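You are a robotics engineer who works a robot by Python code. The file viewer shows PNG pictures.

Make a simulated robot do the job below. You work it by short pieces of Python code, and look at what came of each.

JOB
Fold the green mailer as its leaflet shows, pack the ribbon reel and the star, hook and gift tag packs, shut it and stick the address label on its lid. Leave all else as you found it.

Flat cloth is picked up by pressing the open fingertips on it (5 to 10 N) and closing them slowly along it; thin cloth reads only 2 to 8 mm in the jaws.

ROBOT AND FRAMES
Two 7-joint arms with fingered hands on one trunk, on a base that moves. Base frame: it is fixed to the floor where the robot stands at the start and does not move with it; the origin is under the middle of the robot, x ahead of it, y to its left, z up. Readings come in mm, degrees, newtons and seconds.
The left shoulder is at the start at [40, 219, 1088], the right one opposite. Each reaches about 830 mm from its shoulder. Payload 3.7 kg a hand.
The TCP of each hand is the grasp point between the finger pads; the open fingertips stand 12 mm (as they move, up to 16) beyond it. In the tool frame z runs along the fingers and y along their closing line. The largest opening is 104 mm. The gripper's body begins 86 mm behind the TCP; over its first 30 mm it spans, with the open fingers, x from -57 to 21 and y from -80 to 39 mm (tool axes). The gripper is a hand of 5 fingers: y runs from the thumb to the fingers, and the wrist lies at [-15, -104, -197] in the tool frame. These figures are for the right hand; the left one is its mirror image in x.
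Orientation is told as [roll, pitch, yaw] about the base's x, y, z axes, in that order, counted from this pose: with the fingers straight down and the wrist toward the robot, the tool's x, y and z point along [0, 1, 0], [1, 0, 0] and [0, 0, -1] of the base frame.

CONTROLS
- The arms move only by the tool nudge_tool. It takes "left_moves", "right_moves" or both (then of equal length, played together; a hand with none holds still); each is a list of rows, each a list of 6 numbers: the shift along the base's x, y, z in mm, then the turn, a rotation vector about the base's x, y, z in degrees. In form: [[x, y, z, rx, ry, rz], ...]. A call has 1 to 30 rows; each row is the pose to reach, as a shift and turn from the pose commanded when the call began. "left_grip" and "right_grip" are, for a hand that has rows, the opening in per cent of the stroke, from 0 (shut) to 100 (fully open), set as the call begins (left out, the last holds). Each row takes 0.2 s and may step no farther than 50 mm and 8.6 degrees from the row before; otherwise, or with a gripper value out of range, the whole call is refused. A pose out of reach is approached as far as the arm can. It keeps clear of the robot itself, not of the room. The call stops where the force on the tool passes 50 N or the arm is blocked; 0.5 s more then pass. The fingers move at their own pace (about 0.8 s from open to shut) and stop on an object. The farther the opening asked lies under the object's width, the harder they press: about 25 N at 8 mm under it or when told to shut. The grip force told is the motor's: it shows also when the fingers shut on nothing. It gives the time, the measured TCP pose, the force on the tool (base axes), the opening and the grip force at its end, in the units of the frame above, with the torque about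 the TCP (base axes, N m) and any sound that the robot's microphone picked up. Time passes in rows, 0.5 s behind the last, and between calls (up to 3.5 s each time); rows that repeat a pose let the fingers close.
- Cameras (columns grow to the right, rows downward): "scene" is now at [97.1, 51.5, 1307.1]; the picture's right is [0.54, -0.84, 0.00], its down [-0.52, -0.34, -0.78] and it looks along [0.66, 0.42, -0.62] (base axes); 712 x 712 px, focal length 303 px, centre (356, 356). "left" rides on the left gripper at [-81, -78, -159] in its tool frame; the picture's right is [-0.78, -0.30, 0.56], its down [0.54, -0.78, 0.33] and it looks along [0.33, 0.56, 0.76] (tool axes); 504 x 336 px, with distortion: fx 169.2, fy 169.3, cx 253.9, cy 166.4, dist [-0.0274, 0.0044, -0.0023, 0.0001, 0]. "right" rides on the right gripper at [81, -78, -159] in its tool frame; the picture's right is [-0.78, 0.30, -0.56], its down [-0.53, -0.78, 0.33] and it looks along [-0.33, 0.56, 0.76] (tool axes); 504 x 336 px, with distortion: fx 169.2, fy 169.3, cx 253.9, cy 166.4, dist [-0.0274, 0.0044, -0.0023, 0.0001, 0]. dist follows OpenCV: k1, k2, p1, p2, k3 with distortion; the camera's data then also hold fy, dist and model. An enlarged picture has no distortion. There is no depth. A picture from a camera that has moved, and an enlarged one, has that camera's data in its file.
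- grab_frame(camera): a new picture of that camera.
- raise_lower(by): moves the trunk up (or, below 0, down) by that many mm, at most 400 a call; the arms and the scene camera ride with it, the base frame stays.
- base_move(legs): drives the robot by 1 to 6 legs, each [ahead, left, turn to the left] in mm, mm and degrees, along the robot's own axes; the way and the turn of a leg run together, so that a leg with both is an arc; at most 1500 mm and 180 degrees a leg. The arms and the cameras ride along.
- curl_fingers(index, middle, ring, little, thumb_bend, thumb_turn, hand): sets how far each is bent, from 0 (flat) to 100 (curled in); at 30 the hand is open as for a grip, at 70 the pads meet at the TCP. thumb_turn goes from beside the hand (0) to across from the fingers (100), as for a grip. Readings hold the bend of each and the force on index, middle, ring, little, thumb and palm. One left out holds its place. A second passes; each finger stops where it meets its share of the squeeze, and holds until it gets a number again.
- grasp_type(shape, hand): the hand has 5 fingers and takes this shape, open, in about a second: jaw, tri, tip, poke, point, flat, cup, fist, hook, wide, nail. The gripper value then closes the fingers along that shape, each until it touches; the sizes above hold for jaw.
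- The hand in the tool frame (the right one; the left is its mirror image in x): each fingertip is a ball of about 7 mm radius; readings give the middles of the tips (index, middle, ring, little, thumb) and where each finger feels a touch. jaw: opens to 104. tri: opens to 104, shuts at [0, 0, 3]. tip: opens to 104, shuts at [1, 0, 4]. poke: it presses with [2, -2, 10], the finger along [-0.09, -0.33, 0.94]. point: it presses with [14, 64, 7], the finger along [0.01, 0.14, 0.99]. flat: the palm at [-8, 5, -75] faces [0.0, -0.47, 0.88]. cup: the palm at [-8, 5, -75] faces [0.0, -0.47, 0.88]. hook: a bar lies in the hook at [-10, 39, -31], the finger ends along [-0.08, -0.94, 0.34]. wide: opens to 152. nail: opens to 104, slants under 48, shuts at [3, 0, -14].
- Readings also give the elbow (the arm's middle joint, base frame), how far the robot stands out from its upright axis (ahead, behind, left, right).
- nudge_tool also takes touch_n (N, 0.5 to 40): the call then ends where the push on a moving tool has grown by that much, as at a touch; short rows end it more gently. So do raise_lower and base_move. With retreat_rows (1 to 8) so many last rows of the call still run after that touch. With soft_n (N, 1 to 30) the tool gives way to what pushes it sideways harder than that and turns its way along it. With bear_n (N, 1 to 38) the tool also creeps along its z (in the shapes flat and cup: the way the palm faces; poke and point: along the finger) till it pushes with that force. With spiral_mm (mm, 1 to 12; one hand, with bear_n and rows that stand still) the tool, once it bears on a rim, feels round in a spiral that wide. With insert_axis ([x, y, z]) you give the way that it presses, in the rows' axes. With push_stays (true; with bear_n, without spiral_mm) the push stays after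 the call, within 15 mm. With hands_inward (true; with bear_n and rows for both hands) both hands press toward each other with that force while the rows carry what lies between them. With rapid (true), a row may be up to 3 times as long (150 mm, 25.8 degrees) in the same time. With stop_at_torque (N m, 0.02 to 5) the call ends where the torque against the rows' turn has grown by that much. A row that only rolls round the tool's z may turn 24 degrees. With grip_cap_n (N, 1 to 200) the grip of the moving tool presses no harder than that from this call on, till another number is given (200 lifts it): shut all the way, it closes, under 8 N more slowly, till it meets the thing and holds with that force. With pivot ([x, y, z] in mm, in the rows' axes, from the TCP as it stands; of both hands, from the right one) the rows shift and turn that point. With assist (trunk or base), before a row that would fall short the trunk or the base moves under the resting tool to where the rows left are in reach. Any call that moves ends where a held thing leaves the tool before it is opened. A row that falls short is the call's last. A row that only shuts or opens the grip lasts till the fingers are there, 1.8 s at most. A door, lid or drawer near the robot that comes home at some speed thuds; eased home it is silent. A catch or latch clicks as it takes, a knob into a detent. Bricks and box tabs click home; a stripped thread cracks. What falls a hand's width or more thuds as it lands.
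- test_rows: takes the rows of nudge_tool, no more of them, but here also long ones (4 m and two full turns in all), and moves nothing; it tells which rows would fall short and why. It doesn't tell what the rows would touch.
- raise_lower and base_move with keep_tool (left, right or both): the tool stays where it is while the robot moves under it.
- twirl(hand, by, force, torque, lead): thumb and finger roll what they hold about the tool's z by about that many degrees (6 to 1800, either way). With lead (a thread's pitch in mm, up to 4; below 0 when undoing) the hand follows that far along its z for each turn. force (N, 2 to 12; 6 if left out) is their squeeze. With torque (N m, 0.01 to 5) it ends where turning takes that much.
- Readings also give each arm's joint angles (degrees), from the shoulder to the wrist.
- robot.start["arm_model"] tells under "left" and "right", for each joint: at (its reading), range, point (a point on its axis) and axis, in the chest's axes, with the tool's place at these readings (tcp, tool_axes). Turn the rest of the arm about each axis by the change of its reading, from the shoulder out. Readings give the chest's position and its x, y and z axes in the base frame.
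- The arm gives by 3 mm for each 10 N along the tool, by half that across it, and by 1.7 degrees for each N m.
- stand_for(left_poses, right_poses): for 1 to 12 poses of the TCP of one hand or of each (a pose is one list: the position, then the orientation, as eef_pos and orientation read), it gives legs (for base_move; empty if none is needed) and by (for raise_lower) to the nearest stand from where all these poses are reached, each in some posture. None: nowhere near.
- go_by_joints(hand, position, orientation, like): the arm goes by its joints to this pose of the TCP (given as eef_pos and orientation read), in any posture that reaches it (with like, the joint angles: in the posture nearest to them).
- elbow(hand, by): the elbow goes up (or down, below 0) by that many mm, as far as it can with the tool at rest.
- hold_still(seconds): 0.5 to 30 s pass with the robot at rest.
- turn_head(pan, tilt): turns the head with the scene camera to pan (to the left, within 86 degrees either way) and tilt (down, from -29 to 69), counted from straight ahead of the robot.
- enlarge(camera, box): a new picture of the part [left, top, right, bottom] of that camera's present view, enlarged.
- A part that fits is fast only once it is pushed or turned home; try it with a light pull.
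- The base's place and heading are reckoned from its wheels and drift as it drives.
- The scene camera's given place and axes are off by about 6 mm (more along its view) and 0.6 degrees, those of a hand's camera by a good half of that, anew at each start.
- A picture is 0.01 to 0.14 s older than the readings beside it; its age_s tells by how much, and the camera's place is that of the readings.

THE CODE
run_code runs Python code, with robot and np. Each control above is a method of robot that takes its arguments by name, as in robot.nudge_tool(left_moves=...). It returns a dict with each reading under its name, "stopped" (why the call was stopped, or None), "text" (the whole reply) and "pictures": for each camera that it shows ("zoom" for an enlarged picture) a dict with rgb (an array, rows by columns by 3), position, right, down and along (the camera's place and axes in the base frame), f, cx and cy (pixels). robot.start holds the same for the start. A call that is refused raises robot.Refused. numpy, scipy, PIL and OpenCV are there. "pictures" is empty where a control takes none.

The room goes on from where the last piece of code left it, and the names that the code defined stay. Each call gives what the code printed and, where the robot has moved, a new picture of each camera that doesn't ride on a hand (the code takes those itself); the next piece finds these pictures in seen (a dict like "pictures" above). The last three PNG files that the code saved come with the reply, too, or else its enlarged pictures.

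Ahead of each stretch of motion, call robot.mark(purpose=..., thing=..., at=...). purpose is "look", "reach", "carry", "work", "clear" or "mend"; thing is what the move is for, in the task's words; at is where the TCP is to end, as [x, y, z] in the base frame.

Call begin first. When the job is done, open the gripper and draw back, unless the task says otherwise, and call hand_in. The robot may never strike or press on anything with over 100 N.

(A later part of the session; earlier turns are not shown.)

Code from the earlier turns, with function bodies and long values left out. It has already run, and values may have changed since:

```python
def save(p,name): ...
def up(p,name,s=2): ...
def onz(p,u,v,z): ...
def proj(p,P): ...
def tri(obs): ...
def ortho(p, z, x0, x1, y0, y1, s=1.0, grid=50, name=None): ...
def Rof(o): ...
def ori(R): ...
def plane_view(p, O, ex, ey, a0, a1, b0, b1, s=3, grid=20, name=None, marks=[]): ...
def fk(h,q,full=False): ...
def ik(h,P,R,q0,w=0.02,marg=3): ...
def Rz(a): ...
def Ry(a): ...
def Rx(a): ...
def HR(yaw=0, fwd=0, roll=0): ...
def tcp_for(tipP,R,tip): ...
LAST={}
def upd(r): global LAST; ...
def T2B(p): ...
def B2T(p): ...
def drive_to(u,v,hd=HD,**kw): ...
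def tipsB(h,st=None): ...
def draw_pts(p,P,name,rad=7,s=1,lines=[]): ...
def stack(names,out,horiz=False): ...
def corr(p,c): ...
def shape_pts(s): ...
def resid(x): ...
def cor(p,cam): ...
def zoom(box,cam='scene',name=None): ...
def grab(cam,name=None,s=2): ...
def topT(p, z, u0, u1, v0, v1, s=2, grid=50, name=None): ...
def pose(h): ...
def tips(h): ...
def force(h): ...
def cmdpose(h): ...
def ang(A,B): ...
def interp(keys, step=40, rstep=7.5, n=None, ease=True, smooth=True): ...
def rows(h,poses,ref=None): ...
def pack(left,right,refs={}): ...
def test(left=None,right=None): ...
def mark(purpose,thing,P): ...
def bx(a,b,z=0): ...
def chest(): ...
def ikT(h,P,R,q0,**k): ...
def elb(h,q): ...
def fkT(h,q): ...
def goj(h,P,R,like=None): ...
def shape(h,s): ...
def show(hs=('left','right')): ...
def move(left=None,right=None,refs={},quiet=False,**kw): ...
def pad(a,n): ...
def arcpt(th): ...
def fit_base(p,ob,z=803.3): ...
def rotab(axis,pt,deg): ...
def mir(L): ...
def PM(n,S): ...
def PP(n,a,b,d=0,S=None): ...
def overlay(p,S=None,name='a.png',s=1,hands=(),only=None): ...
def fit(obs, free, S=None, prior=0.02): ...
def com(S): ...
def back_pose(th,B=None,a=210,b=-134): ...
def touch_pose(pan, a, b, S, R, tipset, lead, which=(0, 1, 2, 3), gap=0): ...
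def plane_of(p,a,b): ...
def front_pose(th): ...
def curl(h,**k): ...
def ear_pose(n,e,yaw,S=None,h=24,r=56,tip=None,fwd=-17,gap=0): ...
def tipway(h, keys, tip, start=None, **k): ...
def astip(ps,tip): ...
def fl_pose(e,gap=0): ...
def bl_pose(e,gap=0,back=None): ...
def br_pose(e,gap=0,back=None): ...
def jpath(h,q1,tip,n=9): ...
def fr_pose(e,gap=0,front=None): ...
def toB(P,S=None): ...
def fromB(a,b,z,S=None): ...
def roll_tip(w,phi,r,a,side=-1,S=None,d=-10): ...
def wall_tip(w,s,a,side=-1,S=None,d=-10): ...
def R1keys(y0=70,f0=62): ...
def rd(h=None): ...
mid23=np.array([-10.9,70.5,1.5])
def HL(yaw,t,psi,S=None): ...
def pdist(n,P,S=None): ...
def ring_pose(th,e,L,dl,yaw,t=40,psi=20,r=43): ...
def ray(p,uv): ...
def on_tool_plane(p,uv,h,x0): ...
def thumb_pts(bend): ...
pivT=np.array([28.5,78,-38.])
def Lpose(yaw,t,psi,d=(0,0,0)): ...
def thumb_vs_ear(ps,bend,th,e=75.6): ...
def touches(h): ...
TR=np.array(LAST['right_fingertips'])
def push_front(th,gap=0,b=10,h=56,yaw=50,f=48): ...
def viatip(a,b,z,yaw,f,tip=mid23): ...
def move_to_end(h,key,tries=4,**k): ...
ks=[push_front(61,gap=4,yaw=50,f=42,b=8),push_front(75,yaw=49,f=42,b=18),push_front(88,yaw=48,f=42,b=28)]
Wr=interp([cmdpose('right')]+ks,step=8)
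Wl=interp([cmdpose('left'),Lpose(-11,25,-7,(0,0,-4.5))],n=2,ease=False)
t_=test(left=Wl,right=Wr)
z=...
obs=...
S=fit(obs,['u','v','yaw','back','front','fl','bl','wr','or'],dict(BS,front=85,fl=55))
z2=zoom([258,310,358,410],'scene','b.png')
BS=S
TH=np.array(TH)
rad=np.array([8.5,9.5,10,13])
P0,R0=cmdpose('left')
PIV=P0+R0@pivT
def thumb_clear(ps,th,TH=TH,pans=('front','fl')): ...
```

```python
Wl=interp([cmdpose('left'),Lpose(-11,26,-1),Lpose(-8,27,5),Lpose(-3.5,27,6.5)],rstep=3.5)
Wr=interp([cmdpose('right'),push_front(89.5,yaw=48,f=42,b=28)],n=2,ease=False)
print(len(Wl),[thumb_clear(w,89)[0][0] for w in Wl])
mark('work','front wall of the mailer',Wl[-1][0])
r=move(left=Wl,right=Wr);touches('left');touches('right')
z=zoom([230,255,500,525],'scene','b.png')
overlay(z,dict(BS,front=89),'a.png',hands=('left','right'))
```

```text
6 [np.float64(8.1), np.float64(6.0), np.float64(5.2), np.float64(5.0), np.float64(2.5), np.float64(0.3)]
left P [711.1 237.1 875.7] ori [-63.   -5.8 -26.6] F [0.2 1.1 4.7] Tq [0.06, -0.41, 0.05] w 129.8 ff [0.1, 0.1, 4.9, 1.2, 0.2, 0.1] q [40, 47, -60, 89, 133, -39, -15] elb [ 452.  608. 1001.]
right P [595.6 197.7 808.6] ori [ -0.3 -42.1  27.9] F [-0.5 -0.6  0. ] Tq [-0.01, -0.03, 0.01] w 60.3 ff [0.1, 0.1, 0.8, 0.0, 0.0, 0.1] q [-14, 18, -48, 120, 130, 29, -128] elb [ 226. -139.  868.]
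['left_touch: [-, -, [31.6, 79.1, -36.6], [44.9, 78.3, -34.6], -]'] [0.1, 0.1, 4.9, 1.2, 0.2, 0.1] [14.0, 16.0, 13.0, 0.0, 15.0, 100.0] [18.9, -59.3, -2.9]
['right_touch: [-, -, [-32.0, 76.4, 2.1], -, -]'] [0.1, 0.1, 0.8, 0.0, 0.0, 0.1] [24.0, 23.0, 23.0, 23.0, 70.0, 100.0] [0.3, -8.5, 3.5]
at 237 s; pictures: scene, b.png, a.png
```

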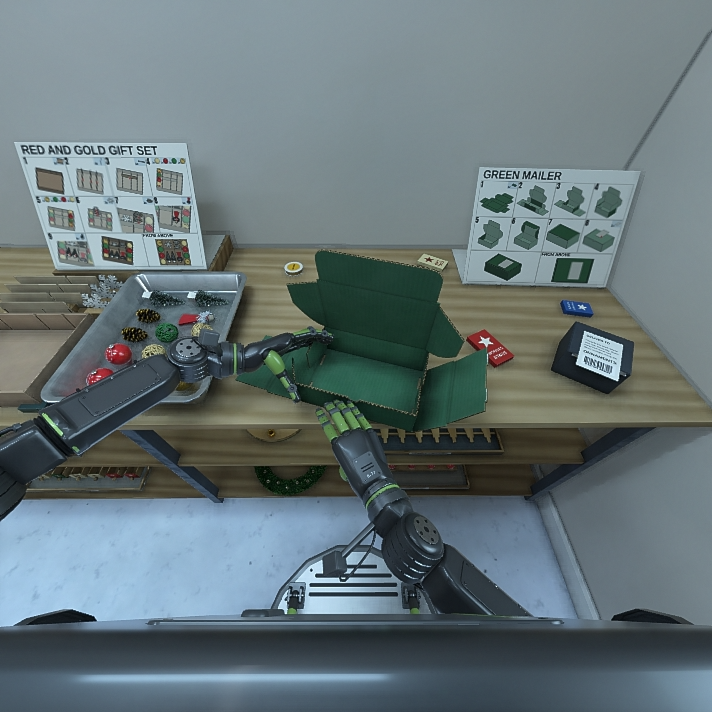

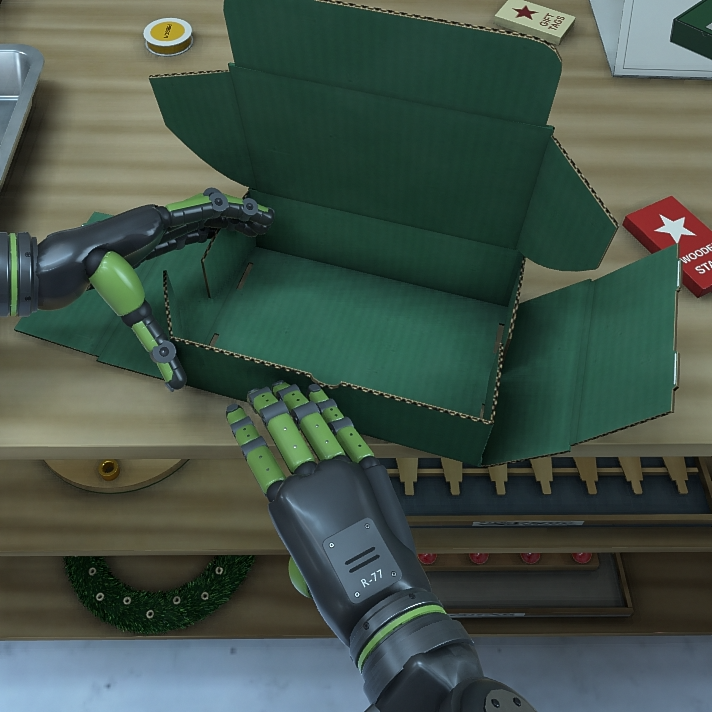

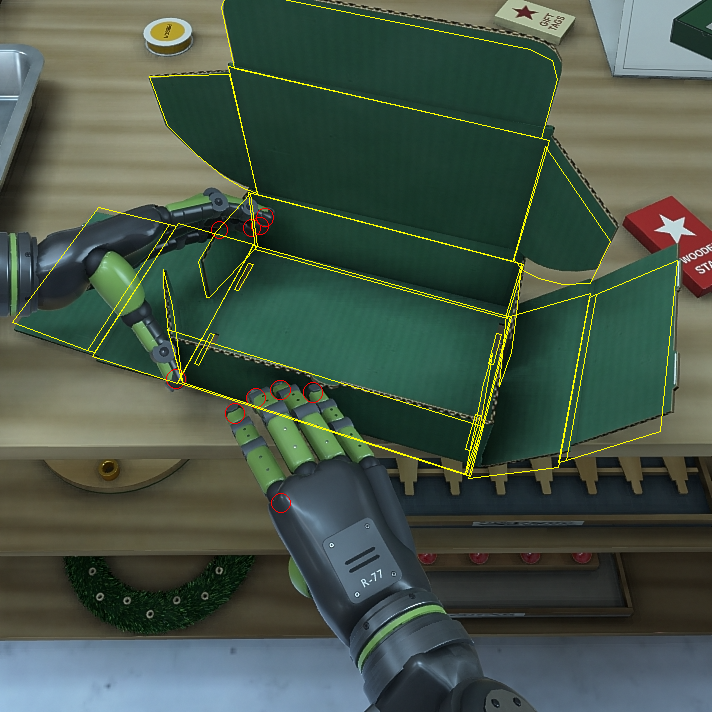

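```python
z2=zoom([262,325,342,405],'scene','b.png')
obs=[(z,'front',-154,117.5,(173,339),-1.5),(z,'front',-154,-117.5,(493,422),-1.5),(z,'fl',-136,191,(166,271)),
(z,'back',154,-117.5,(525,257)),(z,'bl',82.5,189.5,(210,297)),(z,'wr',275,-177.5,(617,228)),(z,'lid',305,-109.5,(552,126)),(z,'lid',305,109.5,(229,66)),
(z,'il',-72,279.5,(15,330)),(z,'ir',72,-279.5,(678,243)),(z,'ir',-72,-279.5,(675,411)),(z,'base',-77.5,-120.5,(484,464),-3),(z,'base',57,114,(250,265)),(z,'ol',-79,198,(95,361))]
S=fit(obs,['u','v','yaw','back','front','fl','bl','wr','or'],dict(BS,front=85,fl=55))
overlay(z2,S,'a.png',hands=('left',))
print([np.round(toB(t,S)) for t in tips('left')])
BS=S;print(thumb_clear(pose('left'),S['front']),thumb_clear(pose('left'),89))
```

```text
{'u': 730.0, 'v': 136.9, 'yaw': -17.3, 'back': 92.0, 'front': 84.9, 'fl': 59.3, 'bl': 74.9, 'wr': 38.8, 'or': 45.5} res [-0.6 -0.5  0.5  0.2  0.1  0.5  0.4 -4.4 -0.7  1.4 -1.1 -1.7  0.6  2.7  0.5  0.3 -0.9  1.1  0.5  0.4 -0.9  0.2 -2.   1.7  1.4 -2.2  2.8  0.5]
[array([34., 87., 92.]), array([37., 94., 77.]), array([ 41., 102.,  68.]), array([ 40., 132.,  56.]), array([-103.,  110.,   51.])]
[(np.float64(-0.3), np.float64(1.0), [-92.0, 123.0, 64.0]), (np.float64(-0.5), np.float64(1.0), [-92.0, 123.0, 64.0])] [(np.float64(3.6), np.float64(1.1), [-90.0, 126.0, 66.0]), (np.float64(3.4), np.float64(1.1), [-90.0, 126.0, 66.0])]
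at 237 s; pictures: b.png, a.png
```

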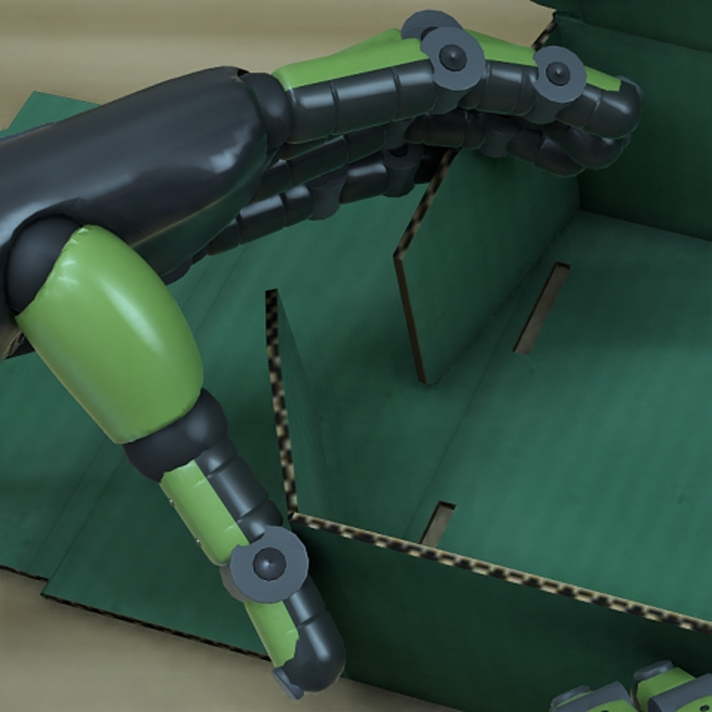

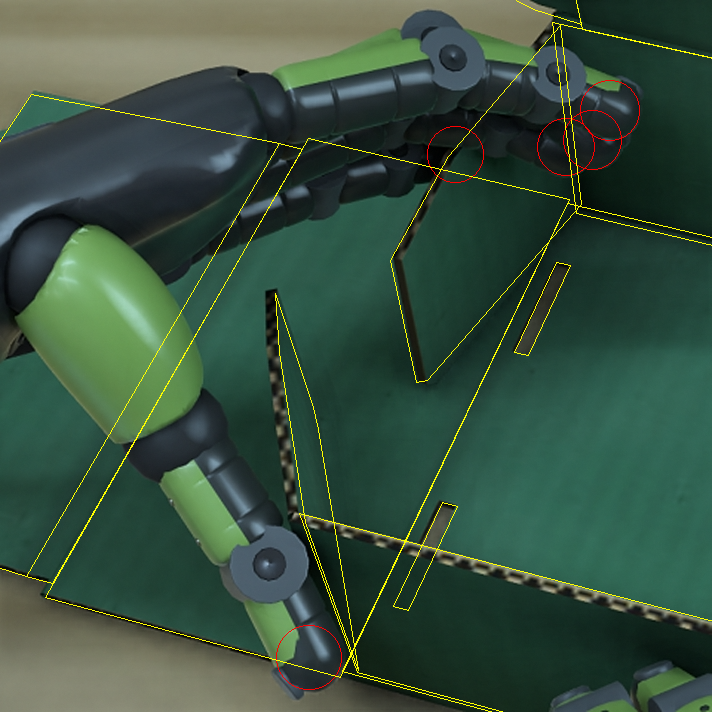

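```python
mark('work','front wall of the mailer',pose('left')[0])
r=curl('left',thumb_bend=43);touches('left');touches('right')
z=zoom([230,255,500,525],'scene','b.png')
overlay(z,dict(BS,front=89),'a.png',hands=('left','right'))
```

```text
None [14.0, 16.0, 13.0, 0.0, 12.0, 100.0] [[-5.4, 82.9, -14.5], [11.0, 82.9, -13.6], [24.2, 83.1, -17.5], [47.1, 77.9, -38.8], [34.3, -54.0, -5.5]] [0.0, 0.1, 5.0, 1.4, 0.1, 0.0]
['left_touch: [-, -, [31.3, 79.3, -36.3], [44.5, 76.7, -34.8], -]'] [0.0, 0.1, 5.0, 1.4, 0.1, 0.0] [14.0, 16.0, 13.0, 0.0, 12.0, 100.0] [34.3, -54.0, -5.5]
['right_touch: [-, -, [-32.0, 75.3, 3.4], -, -]'] [0.1, 0.0, 0.3, 0.1, 0.0, 0.0] [24.0, 23.0, 23.0, 25.0, 70.0, 100.0] [0.3, -8.5, 3.5]
at 238 s; pictures: scene, b.png, a.png
```

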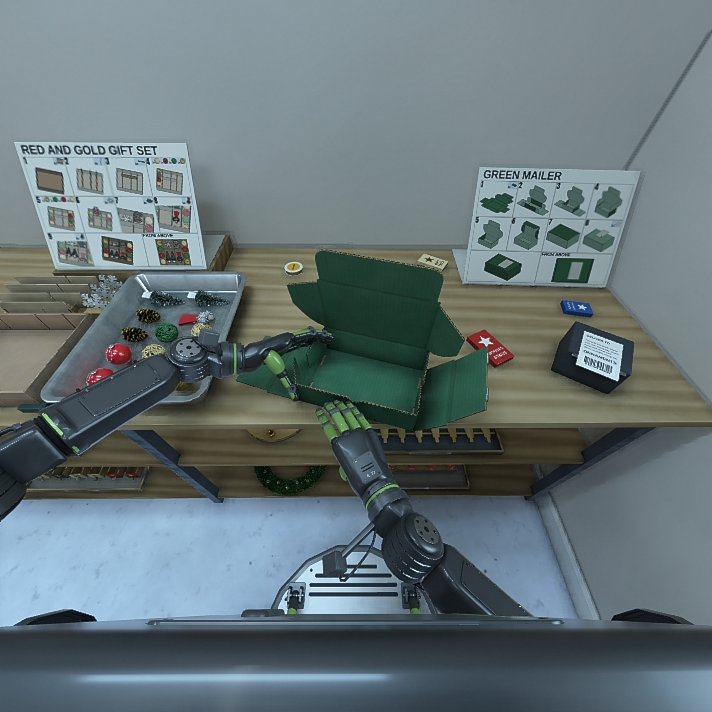

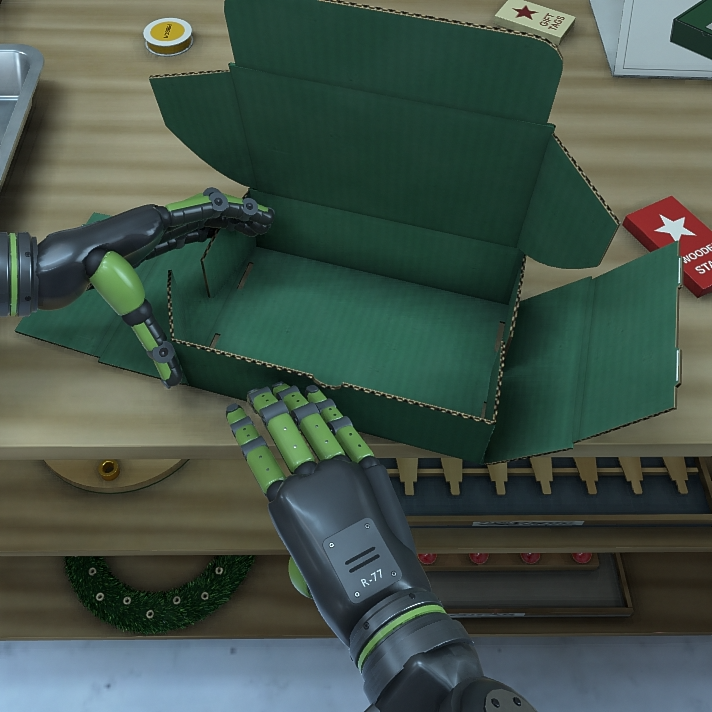

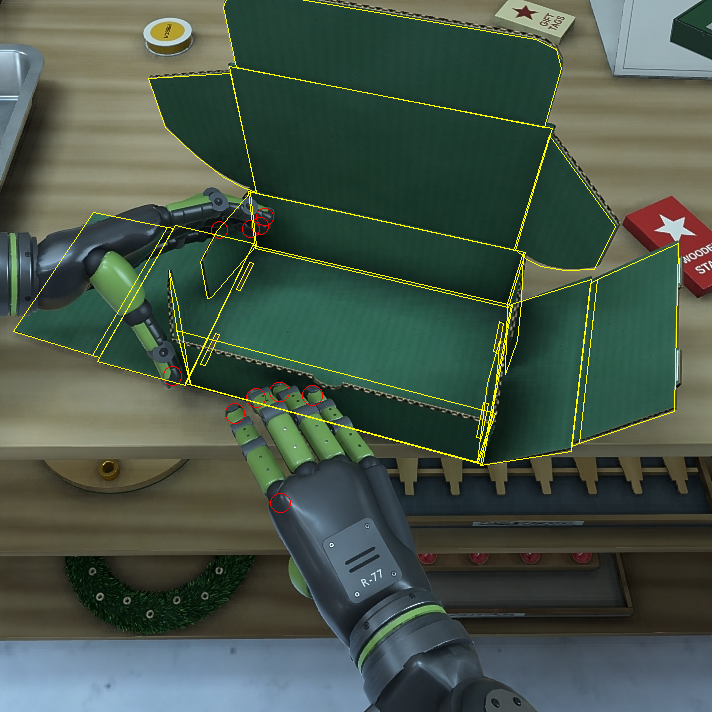

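```python
obs=[(z,'front',-154,117.5,(174,340),-1.5),(z,'front',-154,-117.5,(495,421),-1.5),(z,'fl',-136,191,(170,271)),
(z,'back',154,-117.5,(526,255)),(z,'wr',275,-177.5,(619,226)),(z,'lid',305,-109.5,(553,125)),(z,'lid',305,109.5,(229,66)),
(z,'il',-72,279.5,(15,331)),(z,'ir',72,-279.5,(679,241)),(z,'ir',-72,-279.5,(676,408)),(z,'base',-77.5,-120.5,(486,463),-3),(z,'base',57,114,(250,265)),(z,'ol',-79,198,(97,362))]
BS=fit(obs,['u','v','yaw','back','front','fl'],BS)
print(LAST['text'])
for bend in (30,35,38,41,44):
    print(bend,thumb_clear(pose('left'),89,TH=thumb_pts(bend)),np.round(toB(pose('left')[0]+pose('left')[1]@thumb_pts(bend)[0])))
```

```text
{'u': 730.6, 'v': 136.0, 'yaw': -16.9, 'back': 92.0, 'front': 84.6, 'fl': 61.5} res [-0.3 -0.4  0.6  0.4  0.1  0.4 -0.1 -3.7 -1.9 -1.5  0.4  2.4  0.9  0.4 -0.5  1.6 -0.2  0.3  0.1  0.7 -2.1  1.3  1.7 -2.   1.7  0.6]
t: 238.1
left_eef_pos: [440.4, 606.9, 875.7]
left_orientation: [-63.0, -5.8, 9.0]
left_ft_force: [-1.2, 0.1, 4.6]
left_mean force: [-0.91, -0.1, 4.21]
left_ft_torque: [0.26, -0.32, 0.01]
left_gripper_width: 127.8
left_gripper_force: 3.1
left_shape: fingers
left_bend: [14.0, 16.0, 13.0, 0.0, 12.0, 100.0]
left_finger forces: [0.0, 0.1, 5.0, 1.4, 0.1, 0.0]
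left_fingertips: [[-5.4, 82.9, -14.5], [11.0, 82.9, -13.6], [24.2, 83.1, -17.5], [47.1, 77.9, -38.8], [34.3, -54.0, -5.5]]
left_touch: [-, -, [31.3, 79.3, -36.3], [44.5, 76.7, -34.8], -]
left_joint angles: [40.4, 47.3, -59.6, 88.7, 132.6, -38.7, -15.1]
left_elbow: [11.3, 755.6, 1001.5]
right_eef_pos: [369.3, 507.6, 808.5]
right_orientation: [-0.2, -42.1, 63.5]
right_ft_force: [0.5, -0.1, -1.0]
right_mean force: [-0.15, 0.02, -0.06]
right_ft_torque: [-0.02, -0.02, 0.02]
right_gripper_width: 60.3
right_gripper_force: 0.0
right_shape: fingers
right_bend: [24.0, 23.0, 23.0, 25.0, 70.0, 100.0]
right_finger forces: [0.1, 0.0, 0.3, 0.1, 0.0, 0.0]
right_fingertips: [[7.4, 67.5, -0.7], [-11.1, 70.8, 2.2], [-27.6, 68.6, -3.2], [-44.8, 61.2, -22.3], [0.3, -8.5, 3.5]]
right_touch: [-, -, [-32.0, 75.3, 3.4], -, -]
right_joint angles: [-13.5, 18.3, -48.2, 120.0, 130.5, 29.0, -128.3]
right_elbow: [264.8, 18.9, 867.9]
trunk travel left (down, up): [-404.0, 67.0]
robot x, y, heading: [104.6, 274.6, 34.6]
stands out: [566.0, 342.0, 519.0, 375.0]
chest position: [104.8, 281.5, 1166.2]
chest axes: [[0.8199, 0.5725, 0.0], [-0.5725, 0.8199, -0.0009], [-0.0005, 0.0008, 1.0]]
head pan, tilt: [0.1, 50.0]
30 [(np.float64(4.7), np.float64(1.2), [-93.0, 123.0, 79.0]), (np.float64(5.7), np.float64(1.2), [-93.0, 123.0, 79.0])] [-107.   99.   65.]
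35 [(np.float64(1.5), np.float64(1.1), [-91.0, 119.0, 78.0]), (np.float64(2.9), np.float64(1.1), [-91.0, 119.0, 78.0])] [-101.   97.   66.]
38 [(np.float64(-0.5), np.float64(1.1), [-89.0, 119.0, 78.0]), (np.float64(1.1), np.float64(1.1), [-89.0, 119.0, 78.0])] [-97.  96.  66.]
41 [(np.float64(-2.4), np.float64(1.1), [-87.0, 118.0, 78.0]), (np.float64(-0.6), np.float64(1.1), [-87.0, 118.0, 78.0])] [-94.  95.  66.]
44 [(np.float64(-4.1), np.float64(1.1), [-85.0, 117.0, 78.0]), (np.float64(-2.0), np.float64(1.1), [-85.0, 117.0, 78.0])] [-90.  94.  66.]
at 238 s; pictures: none, as the robot has not moved
```

```python
r=curl('left',thumb_bend=40,thumb_turn=100);touches('left');touches('right')
z=zoom([230,255,500,525],'scene','b.png')
overlay(z,dict(BS,front=89),'a.png',hands=('left','right'))
```

```text
None [14.0, 16.0, 13.0, 0.0, 22.0, 100.0] [[-5.4, 82.9, -14.5], [11.0, 82.9, -13.6], [24.2, 83.1, -17.5], [47.1, 77.9, -38.8], [6.6, -58.1, 0.6]] [0.1, 0.0, 5.2, 1.3, 0.7, 0.0]
['left_touch: [-, -, [31.2, 79.1, -36.8], [43.6, 77.4, -33.8], [1.9, -42.9, -14.9]]'] [0.1, 0.0, 5.2, 1.3, 0.7, 0.0] [14.0, 16.0, 13.0, 0.0, 22.0, 100.0] [6.6, -58.1, 0.6]
[] [0.1, 0.1, 0.0, 0.0, 0.0, 0.0] [24.0, 23.0, 23.0, 24.0, 70.0, 100.0] [0.3, -8.5, 3.5]
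at 240 s; pictures: scene, b.png, a.png
```

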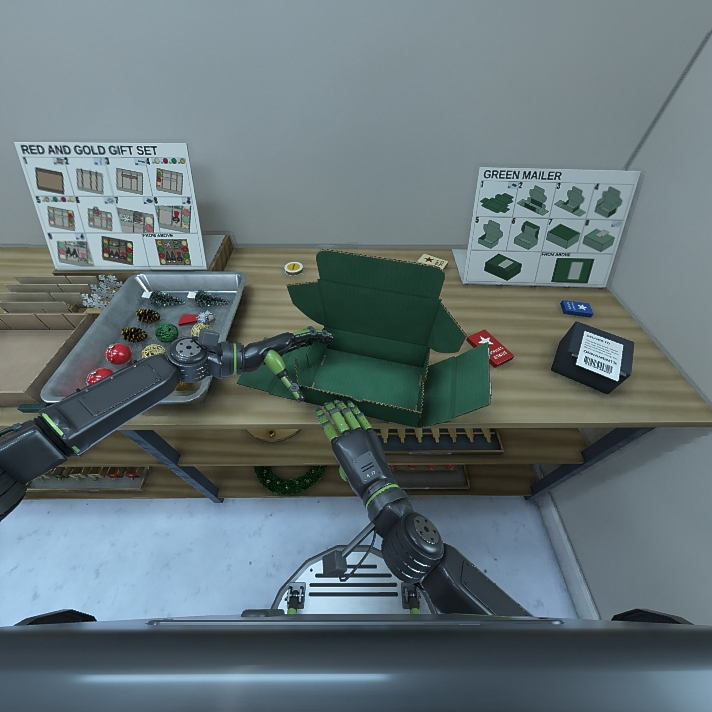

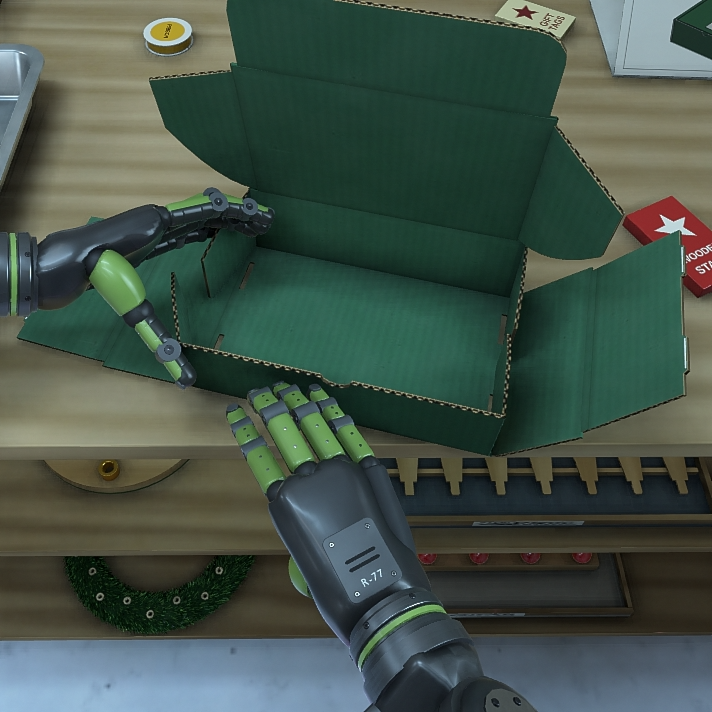

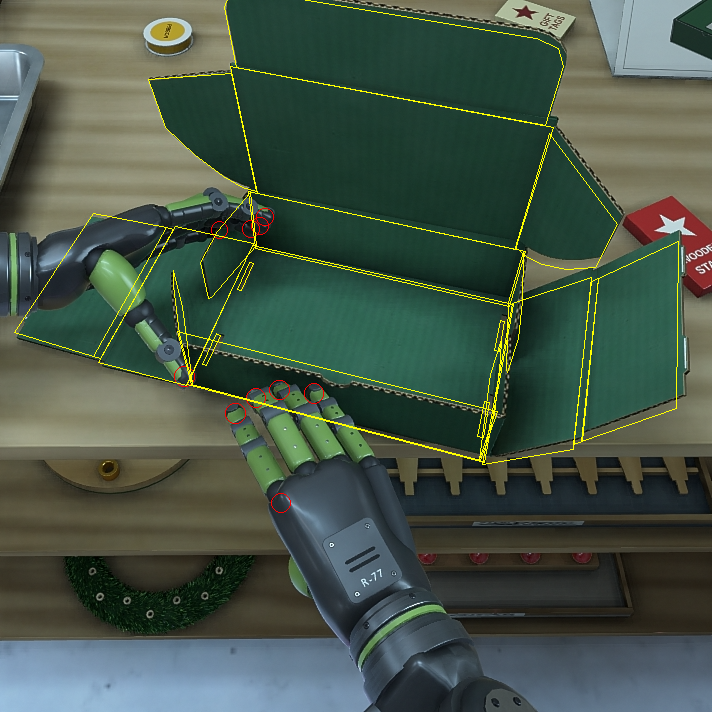

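```python
obs=[(z,'front',-154,117.5,(179,345),-1.5),(z,'front',-154,-117.5,(504,417),-1.5),(z,'fl',-136,191,(173,273)),
(z,'back',154,-117.5,(528,248)),(z,'wr',275,-177.5,(624,216)),(z,'lid',305,-109.5,(555,119)),(z,'lid',305,109.5,(230,65)),
(z,'il',-72,279.5,(17,338)),(z,'ir',72,-279.5,(680,232)),(z,'ir',-72,-279.5,(685,397)),(z,'base',-77.5,-120.5,(494,455),-3),(z,'ol',-79,198,(101,367))]
BS=fit(obs,['u','v','yaw','back','front','fl'],BS);Y=BS['yaw']
Rp=HR(84+Y,52)
keys=[cmdpose('right'),viatip(-125,-40,62,52,43),viatip(-122,-150,80,66,47),viatip(-80,-238,88,80,52),(tcp_for(roll_tip(45,8,58,-32,d=-19),Rp,mid23),Rp)]
Wr=interp(keys,step=36)
for P,R in Wr: print([round(min(pdist(n,P+R@t)[0] for n in ('fr','front','or','ir'))) for t in TR],np.round(P+R@TR[4]),np.round(P+R@[-15,-104,-197]))
t_=test(right=Wr)
q=np.array(LAST['right_joint angles'])
for P,R in Wr[::2]:
    q,e=ikT('right',P,R,q);print(np.round(q),round(e,2))
```

```text
{'u': 733.1, 'v': 132.5, 'yaw': -15.2, 'back': 91.8, 'front': 82.8, 'fl': 62.2} res [ 0.3 -0.6  0.4  0.6  0.1  0.7 -0.5 -3.2 -2.3 -0.7  1.6  1.4  2.   1.1 -0.3  0.8 -0.5 -0.6 -0.7 -0.3 -2.   2.6  2.  -0.3]
[34, 19, 11, 10, 75] [589. 190. 801.] [415.  80. 886.]
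[41, 25, 16, 15, 80] [579. 173. 802.] [408.  57. 887.]
[49, 32, 23, 21, 86] [565. 145. 805.] [400.  21. 888.]
[54, 37, 27, 23, 88] [553. 114. 809.] [395. -18. 891.]
[55, 38, 27, 22, 86] [546.  83. 812.] [395. -60. 891.]
[56, 38, 26, 23, 84] [540.  51. 817.] [ 398. -103.  892.]
[55, 36, 28, 43, 83] [536.  18. 821.] [ 403. -146.  892.]
[59, 46, 43, 27, 82] [534. -14. 824.] [ 413. -188.  891.]
[57, 38, 24, 20, 86] [538. -52. 825.] [ 429. -236.  886.]
[45, 29, 24, 39, 100] [548. -90. 826.] [ 452. -283.  881.]
[42, 32, 36, 52, 107] [ 561. -113.  828.] [ 480. -314.  877.]
[30, 27, 32, 48, 101] [ 584. -118.  830.] [ 513. -323.  879.]
[24, 22, 26, 42, 95] [ 607. -120.  833.] [ 541. -327.  881.]
[22, 19, 24, 39, 93] [ 615. -120.  834.] [ 551. -327.  882.]
TEST: every row is in reach
right fingertips at the last pose, as now bent (base frame): [[550.0, 300.0, 897.0], [568.0, 310.0, 898.0], [586.0, 309.0, 901.0], [609.0, 295.0, 905.0], [569.0, 261.0, 835.0]]
[ -12.   21.  -49.  121.  131.   30. -126.] 0.0
[ -16.   33.  -46.  127.  130.   24. -119.] 0.0
[ -28.   43.  -30.  130.  129.    6. -111.] 0.01
[ -40.   44.   -6.  126.  136.  -19. -111.] 0.01
[ -40.   46.    8.  115.  143.  -44. -110.] 0.01
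[ -28.   49.    8.   97.  146.  -66. -108.] 0.01
[ -12.   49.    1.   87.  142.  -72. -103.] 0.01
at 240 s; pictures: scene
```

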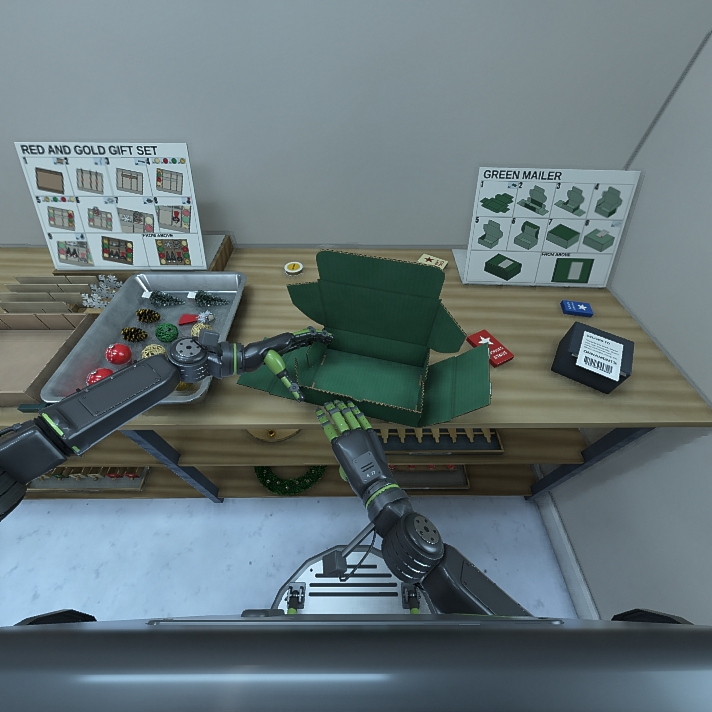

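```python
mark('reach','right side flap of the mailer',Wr[-1][0])
r=move(right=Wr);touches('left');show(['left'])
z=zoom([230,255,520,545],'scene','b.png')
overlay(z,BS,'a.png',hands=('left','right'))
```

```text
right P [ 615.6 -117.3  845.2] ori [  0.3 -52.3  68.5] F [-0.   0.5 -0.4] Tq [0.02, 0.02, 0.02] w 60.3 ff [0.0, 0.0, 0.1, 0.0, 0.0, 0.0] q [-10, 48, 1, 86, 142, -73, -102] elb [ 266. -289.  956.]
['left_touch: [-, -, [30.4, 78.9, -36.5], [43.9, 78.5, -34.6], [-0.1, -42.0, -14.0]]'] [0.0, 0.0, 5.4, 1.5, 0.6, 0.0] [14.0, 16.0, 13.0, 0.0, 17.0, 100.0] [0.3, -57.4, 0.5]
left P [710.9 236.3 875. ] ori [-62.8  -5.8 -26.5] F [-1.8  1.1  4.6] Tq [0.02, -0.45, 0.02] w 125.6 ff [0.0, 0.0, 5.4, 1.5, 0.6, 0.0] q [40, 47, -60, 89, 133, -39, -15] elb [ 451.  606. 1001.]
at 244 s; pictures: scene, b.png, a.png
```

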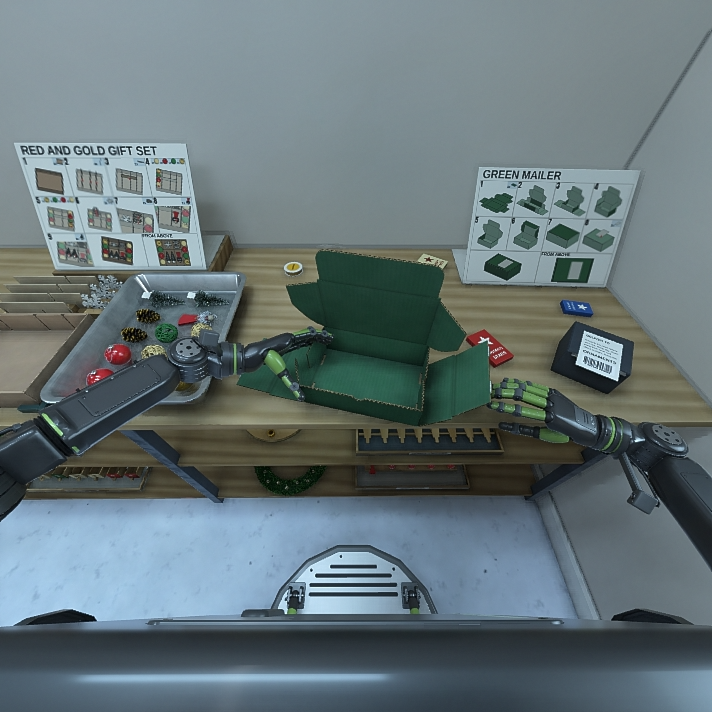

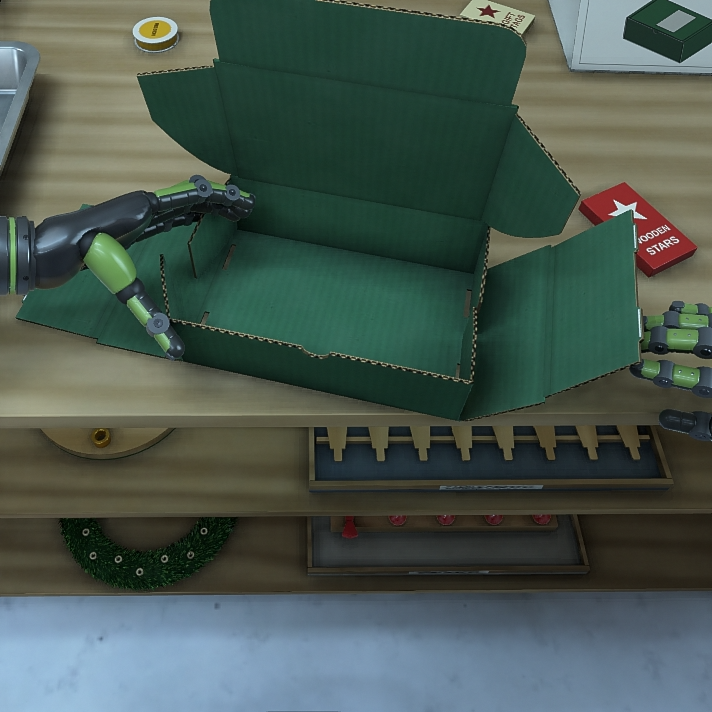

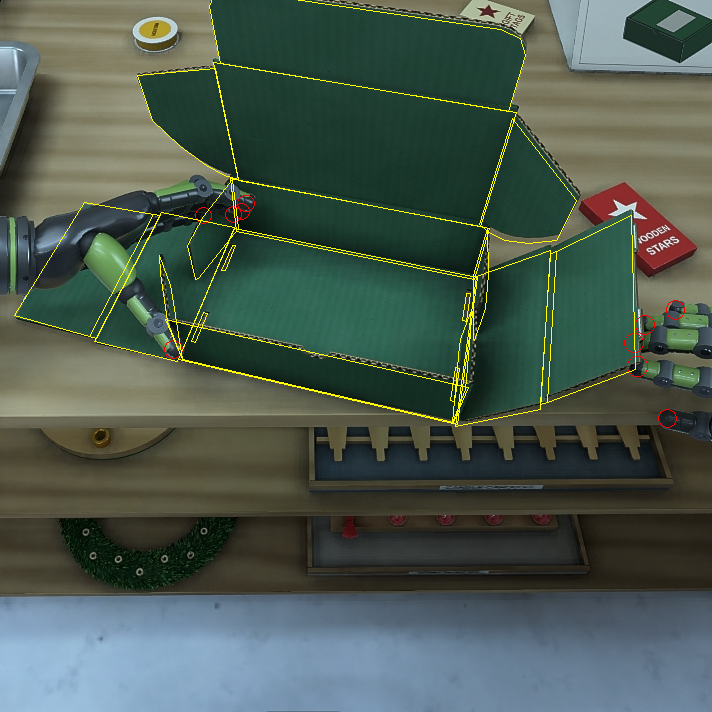

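```python
obs=[(z,'front',-154,117.5,(170,320),-1.5),(z,'front',-154,-117.5,(472,381),-1.5),(z,'fl',-136,191,(162,255)),
(z,'back',154,-117.5,(490,227)),(z,'wr',275,-177.5,(580,195)),(z,'lid',305,-109.5,(516,106)),(z,'lid',305,109.5,(215,60)),
(z,'il',-72,279.5,(16,319)),(z,'ir',72,-279.5,(632,210)),(z,'ir',-72,-279.5,(640,363)),(z,'base',-77.5,-120.5,(463,420),-3),(z,'ol',-79,198,(97,343))]
BS=fit(obs,['u','v','yaw','back','front','fl','lid','wr','or'],BS);Y=BS['yaw']
def inner_pose(pan,a,b,S,R,tipset,lead,which=(0,1,2,3),gap=0):
    n=PM(pan,S)[:3,2];P=tcp_for(PP(pan,a,b,7+gap,S),R,tipset[lead])
    d=min(((tipset[i]-tipset[lead])@R.T)@n for i in which)
    return P-n*d,R
def wing_push(lam,om,gap=0,yaw=45,f=30): return inner_pose('wr',262,-158,dict(BS,lid=lam,wr=om),HR(yaw+Y,f),TR,2,which=(1,2),gap=gap)
keys=[cmdpose('right'),viatip(-40,-250,118,80,48),viatip(-42,-225,175,66,38),wing_push(9,38,gap=16,yaw=50),wing_push(9,38,yaw=48),wing_push(4,20),wing_push(-9,4)]
Wr=interp(keys,step=28)
for P,R in Wr: print([round(min(pdist(n,P+R@t)[0] for n in ('or','ir'))) for t in TR],[round(pdist('wr',P+R@t)[0]) for t in TR],np.round(toB(P+R@TR[2])),np.round(toB(P+R@TR[4])))
t_=test(right=Wr)
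P,R=Wr[-1];print([np.round(pdist('wr',P+R@t,dict(BS,lid=-9,wr=4))[1]).tolist() for t in TR],toB(P+R@[0,40,-80]))
```

```text
{'u': 736.0, 'v': 130.4, 'yaw': -14.0, 'back': 95.0, 'front': 83.8, 'fl': 62.0, 'lid': 3.6, 'wr': 38.9, 'or': 44.8} res [-0.1 -0.7  1.   0.7  0.   0.2 -0.4  0.1 -0.9 -1.3  1.3  0.8 -0.2  0.6 -0.1 -0.4  0.1 -0.1  0.7 -0.8 -2.1  0.9  0.4  0.1]
[19, 17, 22, 39, 91] [110, 96, 93, 105, 169] [ -24. -238.  102.] [ -57. -277.   36.]
[24, 23, 29, 49, 97] [116, 103, 101, 115, 174] [ -24. -251.  110.] [ -58. -292.   46.]
[26, 25, 34, 57, 92] [117, 105, 104, 120, 172] [ -25. -257.  127.] [ -62. -299.   66.]
[36, 37, 45, 65, 73] [108, 97, 98, 115, 161] [ -27. -251.  154.] [ -68. -293.   96.]
[53, 53, 59, 76, 58] [98, 87, 88, 105, 152] [ -29. -241.  176.] [ -75. -282.  121.]
[54, 53, 57, 71, 44] [86, 75, 76, 93, 143] [ -28. -227.  177.] [ -79. -267.  125.]
[64, 61, 58, 63, 17] [71, 57, 54, 68, 125] [ -27. -200.  175.] [ -80. -238.  124.]
[87, 81, 74, 67, 17] [64, 46, 34, 40, 106] [ -22. -168.  172.] [ -79. -204.  124.]
[108, 101, 93, 80, 39] [67, 49, 32, 20, 93] [ -14. -142.  169.] [ -74. -176.  123.]
[115, 108, 99, 86, 48] [63, 44, 28, 9, 82] [  -1. -133.  168.] [ -64. -164.  123.]
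[108, 100, 91, 81, 43] [33, 15, 0, 17, 61] [  23. -149.  176.] [ -41. -176.  131.]
[107, 98, 90, 82, 42] [11, 5, 21, 39, 41] [  46. -155.  181.] [ -19. -181.  136.]
[107, 98, 90, 83, 42] [0, 18, 34, 52, 29] [  61. -157.  183.] [  -3. -183.  138.]
[107, 98, 90, 83, 42] [3, 22, 38, 56, 26] [  67. -157.  183.] [   2. -183.  138.]
TEST: every row is in reach
right fingertips at the last pose, as now bent (base frame): [[609.0, 426.0, 981.0], [628.0, 423.0, 980.0], [643.0, 413.0, 985.0], [653.0, 391.0, 997.0], [591.0, 365.0, 940.0]]
[[257.0, -136.0, 33.0], [257.0, -144.0, 16.0], [262.0, -158.0, 7.0], [272.0, -183.0, 5.0], [213.0, -188.0, 67.0]] [   2.2 -183.2  235. ]
at 244 s; pictures: scene
```

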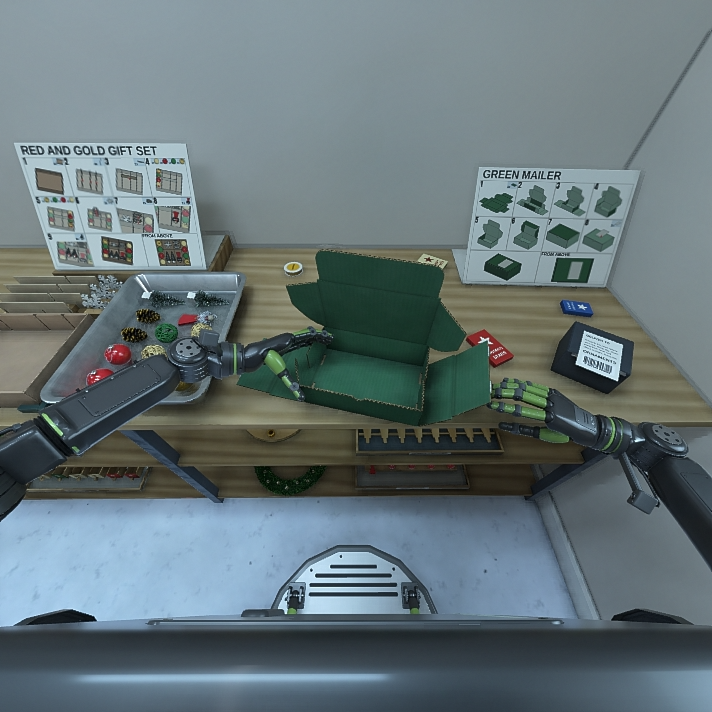

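```python
g=grab('right');overlay(g,BS,'c.png',s=2,hands=())
z3=zoom([385,325,455,395],'scene','b.png');overlay(z3,BS,'a.png')
```

```text
at 244 s; pictures: c.png, b.png, a.png
```

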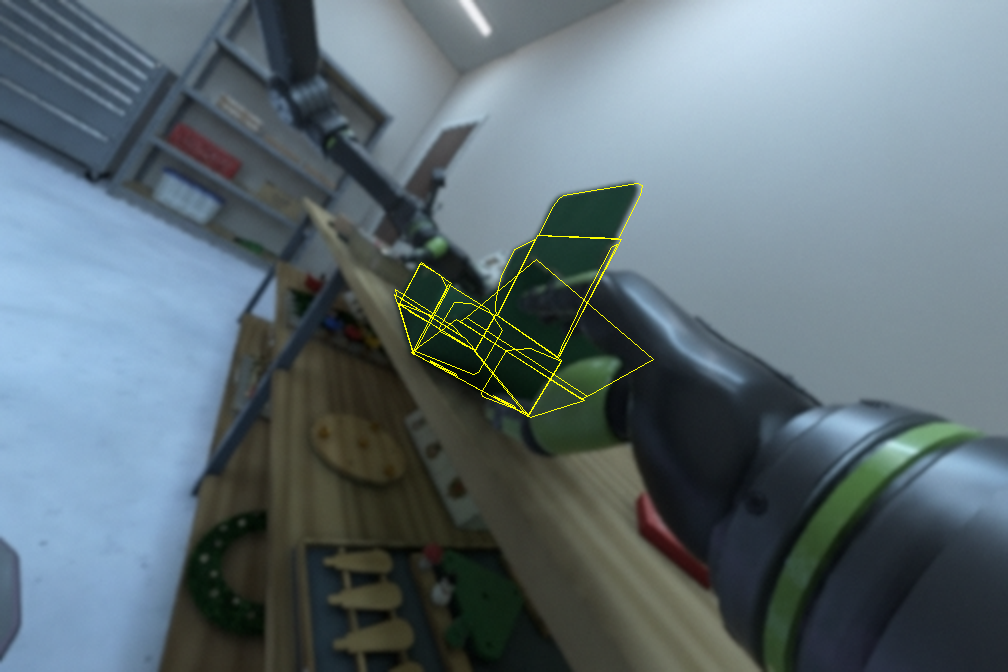

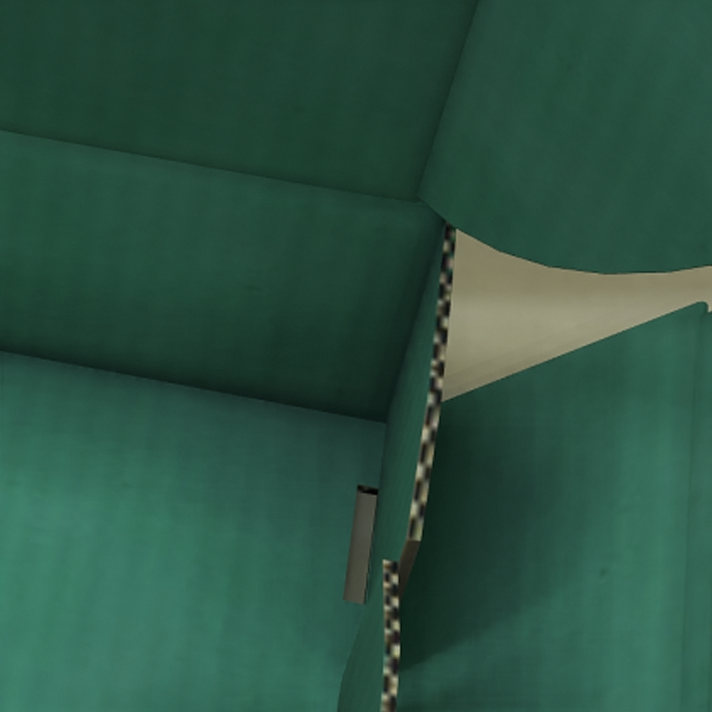

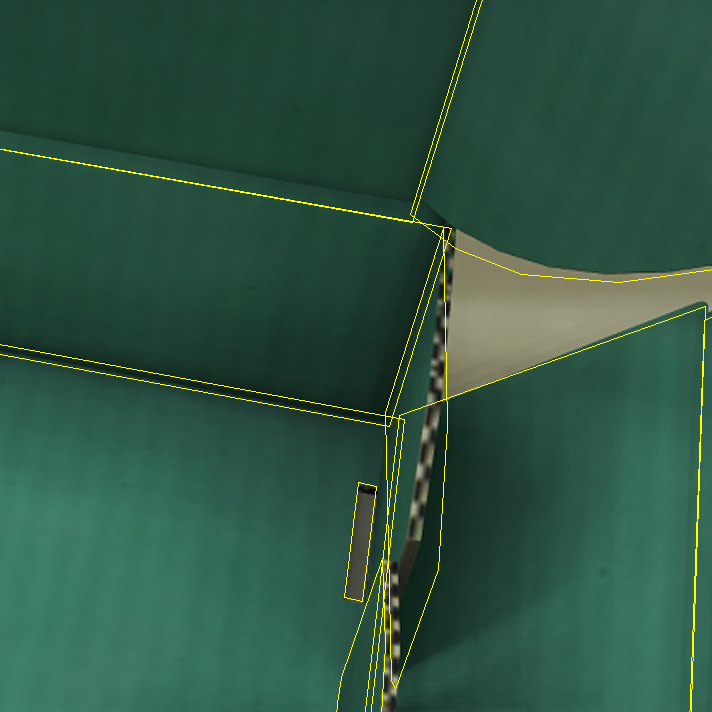

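```python
BS.update(back=90.7,lid=10,br=90)
keys=[cmdpose('right'),viatip(-40,-250,120,80,48),viatip(-42,-222,182,66,36),wing_push(10,39,gap=16,yaw=48),wing_push(10,39,yaw=46),wing_push(4,20,yaw=44),wing_push(-9,3,yaw=42)]
Wr=interp(keys,step=24);print(len(Wr))
P0,R0=cmdpose('left')
mark('work','back left ear of the mailer',P0+[0,0,-2.5])
r=move(left=[(P0+[0,0,-2.5],R0)]);touches('left')
if not r['stopped']:
    mark('work','lid and right wing of the mailer',Wr[-1][0])
    r=move(right=Wr+[Wr[-1]]*3);touches('right');touches('left')
z=zoom([230,235,520,525],'scene','b.png')
overlay(z,dict(BS,lid=-9,wr=3),'a.png',hands=('left','right'))
```

```text
17
left P [711.3 236.5 875. ] ori [-62.8  -6.  -26.7] F [-1.5  1.8  6.5] Tq [0.04, -0.58, 0.04] w 125.6 ff [0.0, 0.0, 6.6, 1.7, 0.7, 0.2] q [40, 47, -59, 89, 133, -39, -16] elb [449. 606. 998.]
['left_touch: [-, -, [30.3, 78.1, -37.6], [43.6, 77.6, -35.0], [-1.4, -41.9, -15.4]]'] [0.0, 0.0, 6.6, 1.7, 0.7, 0.2] [14.0, 16.0, 13.0, 0.0, 17.0, 100.0] [0.3, -57.4, 0.5]
NOTE: ['stopped in row 13 (left hand): the held thing left the tool; the commanded pose is now the measured one']
right P [631.7 -22.6 934. ] ori [  0.3 -31.   38. ] F [-0.6 -0.1  0.3] Tq [-0.03, -0.02, -0.02] w 60.3 ff [0.0, 0.0, 0.0, 0.1, 0.0, 0.0] q [-16, 64, -2, 138, 50, -29, 9] elb [ 265. -340. 1028.]
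[] [0.0, 0.0, 0.0, 0.1, 0.0, 0.0] [24.0, 23.0, 23.0, 24.0, 72.0, 100.0] [0.3, -8.5, 3.5]
['left_touch: [-, -, [32.0, 78.2, -37.3], [44.2, 78.3, -33.9], [-3.0, -51.4, -8.3]]'] [0.0, 0.1, 3.5, 1.6, 0.8, 0.0] [14.0, 16.0, 13.0, 0.0, 32.0, 97.0] [-9.3, -60.2, 1.2]
at 248 s; pictures: scene, b.png, a.png
```

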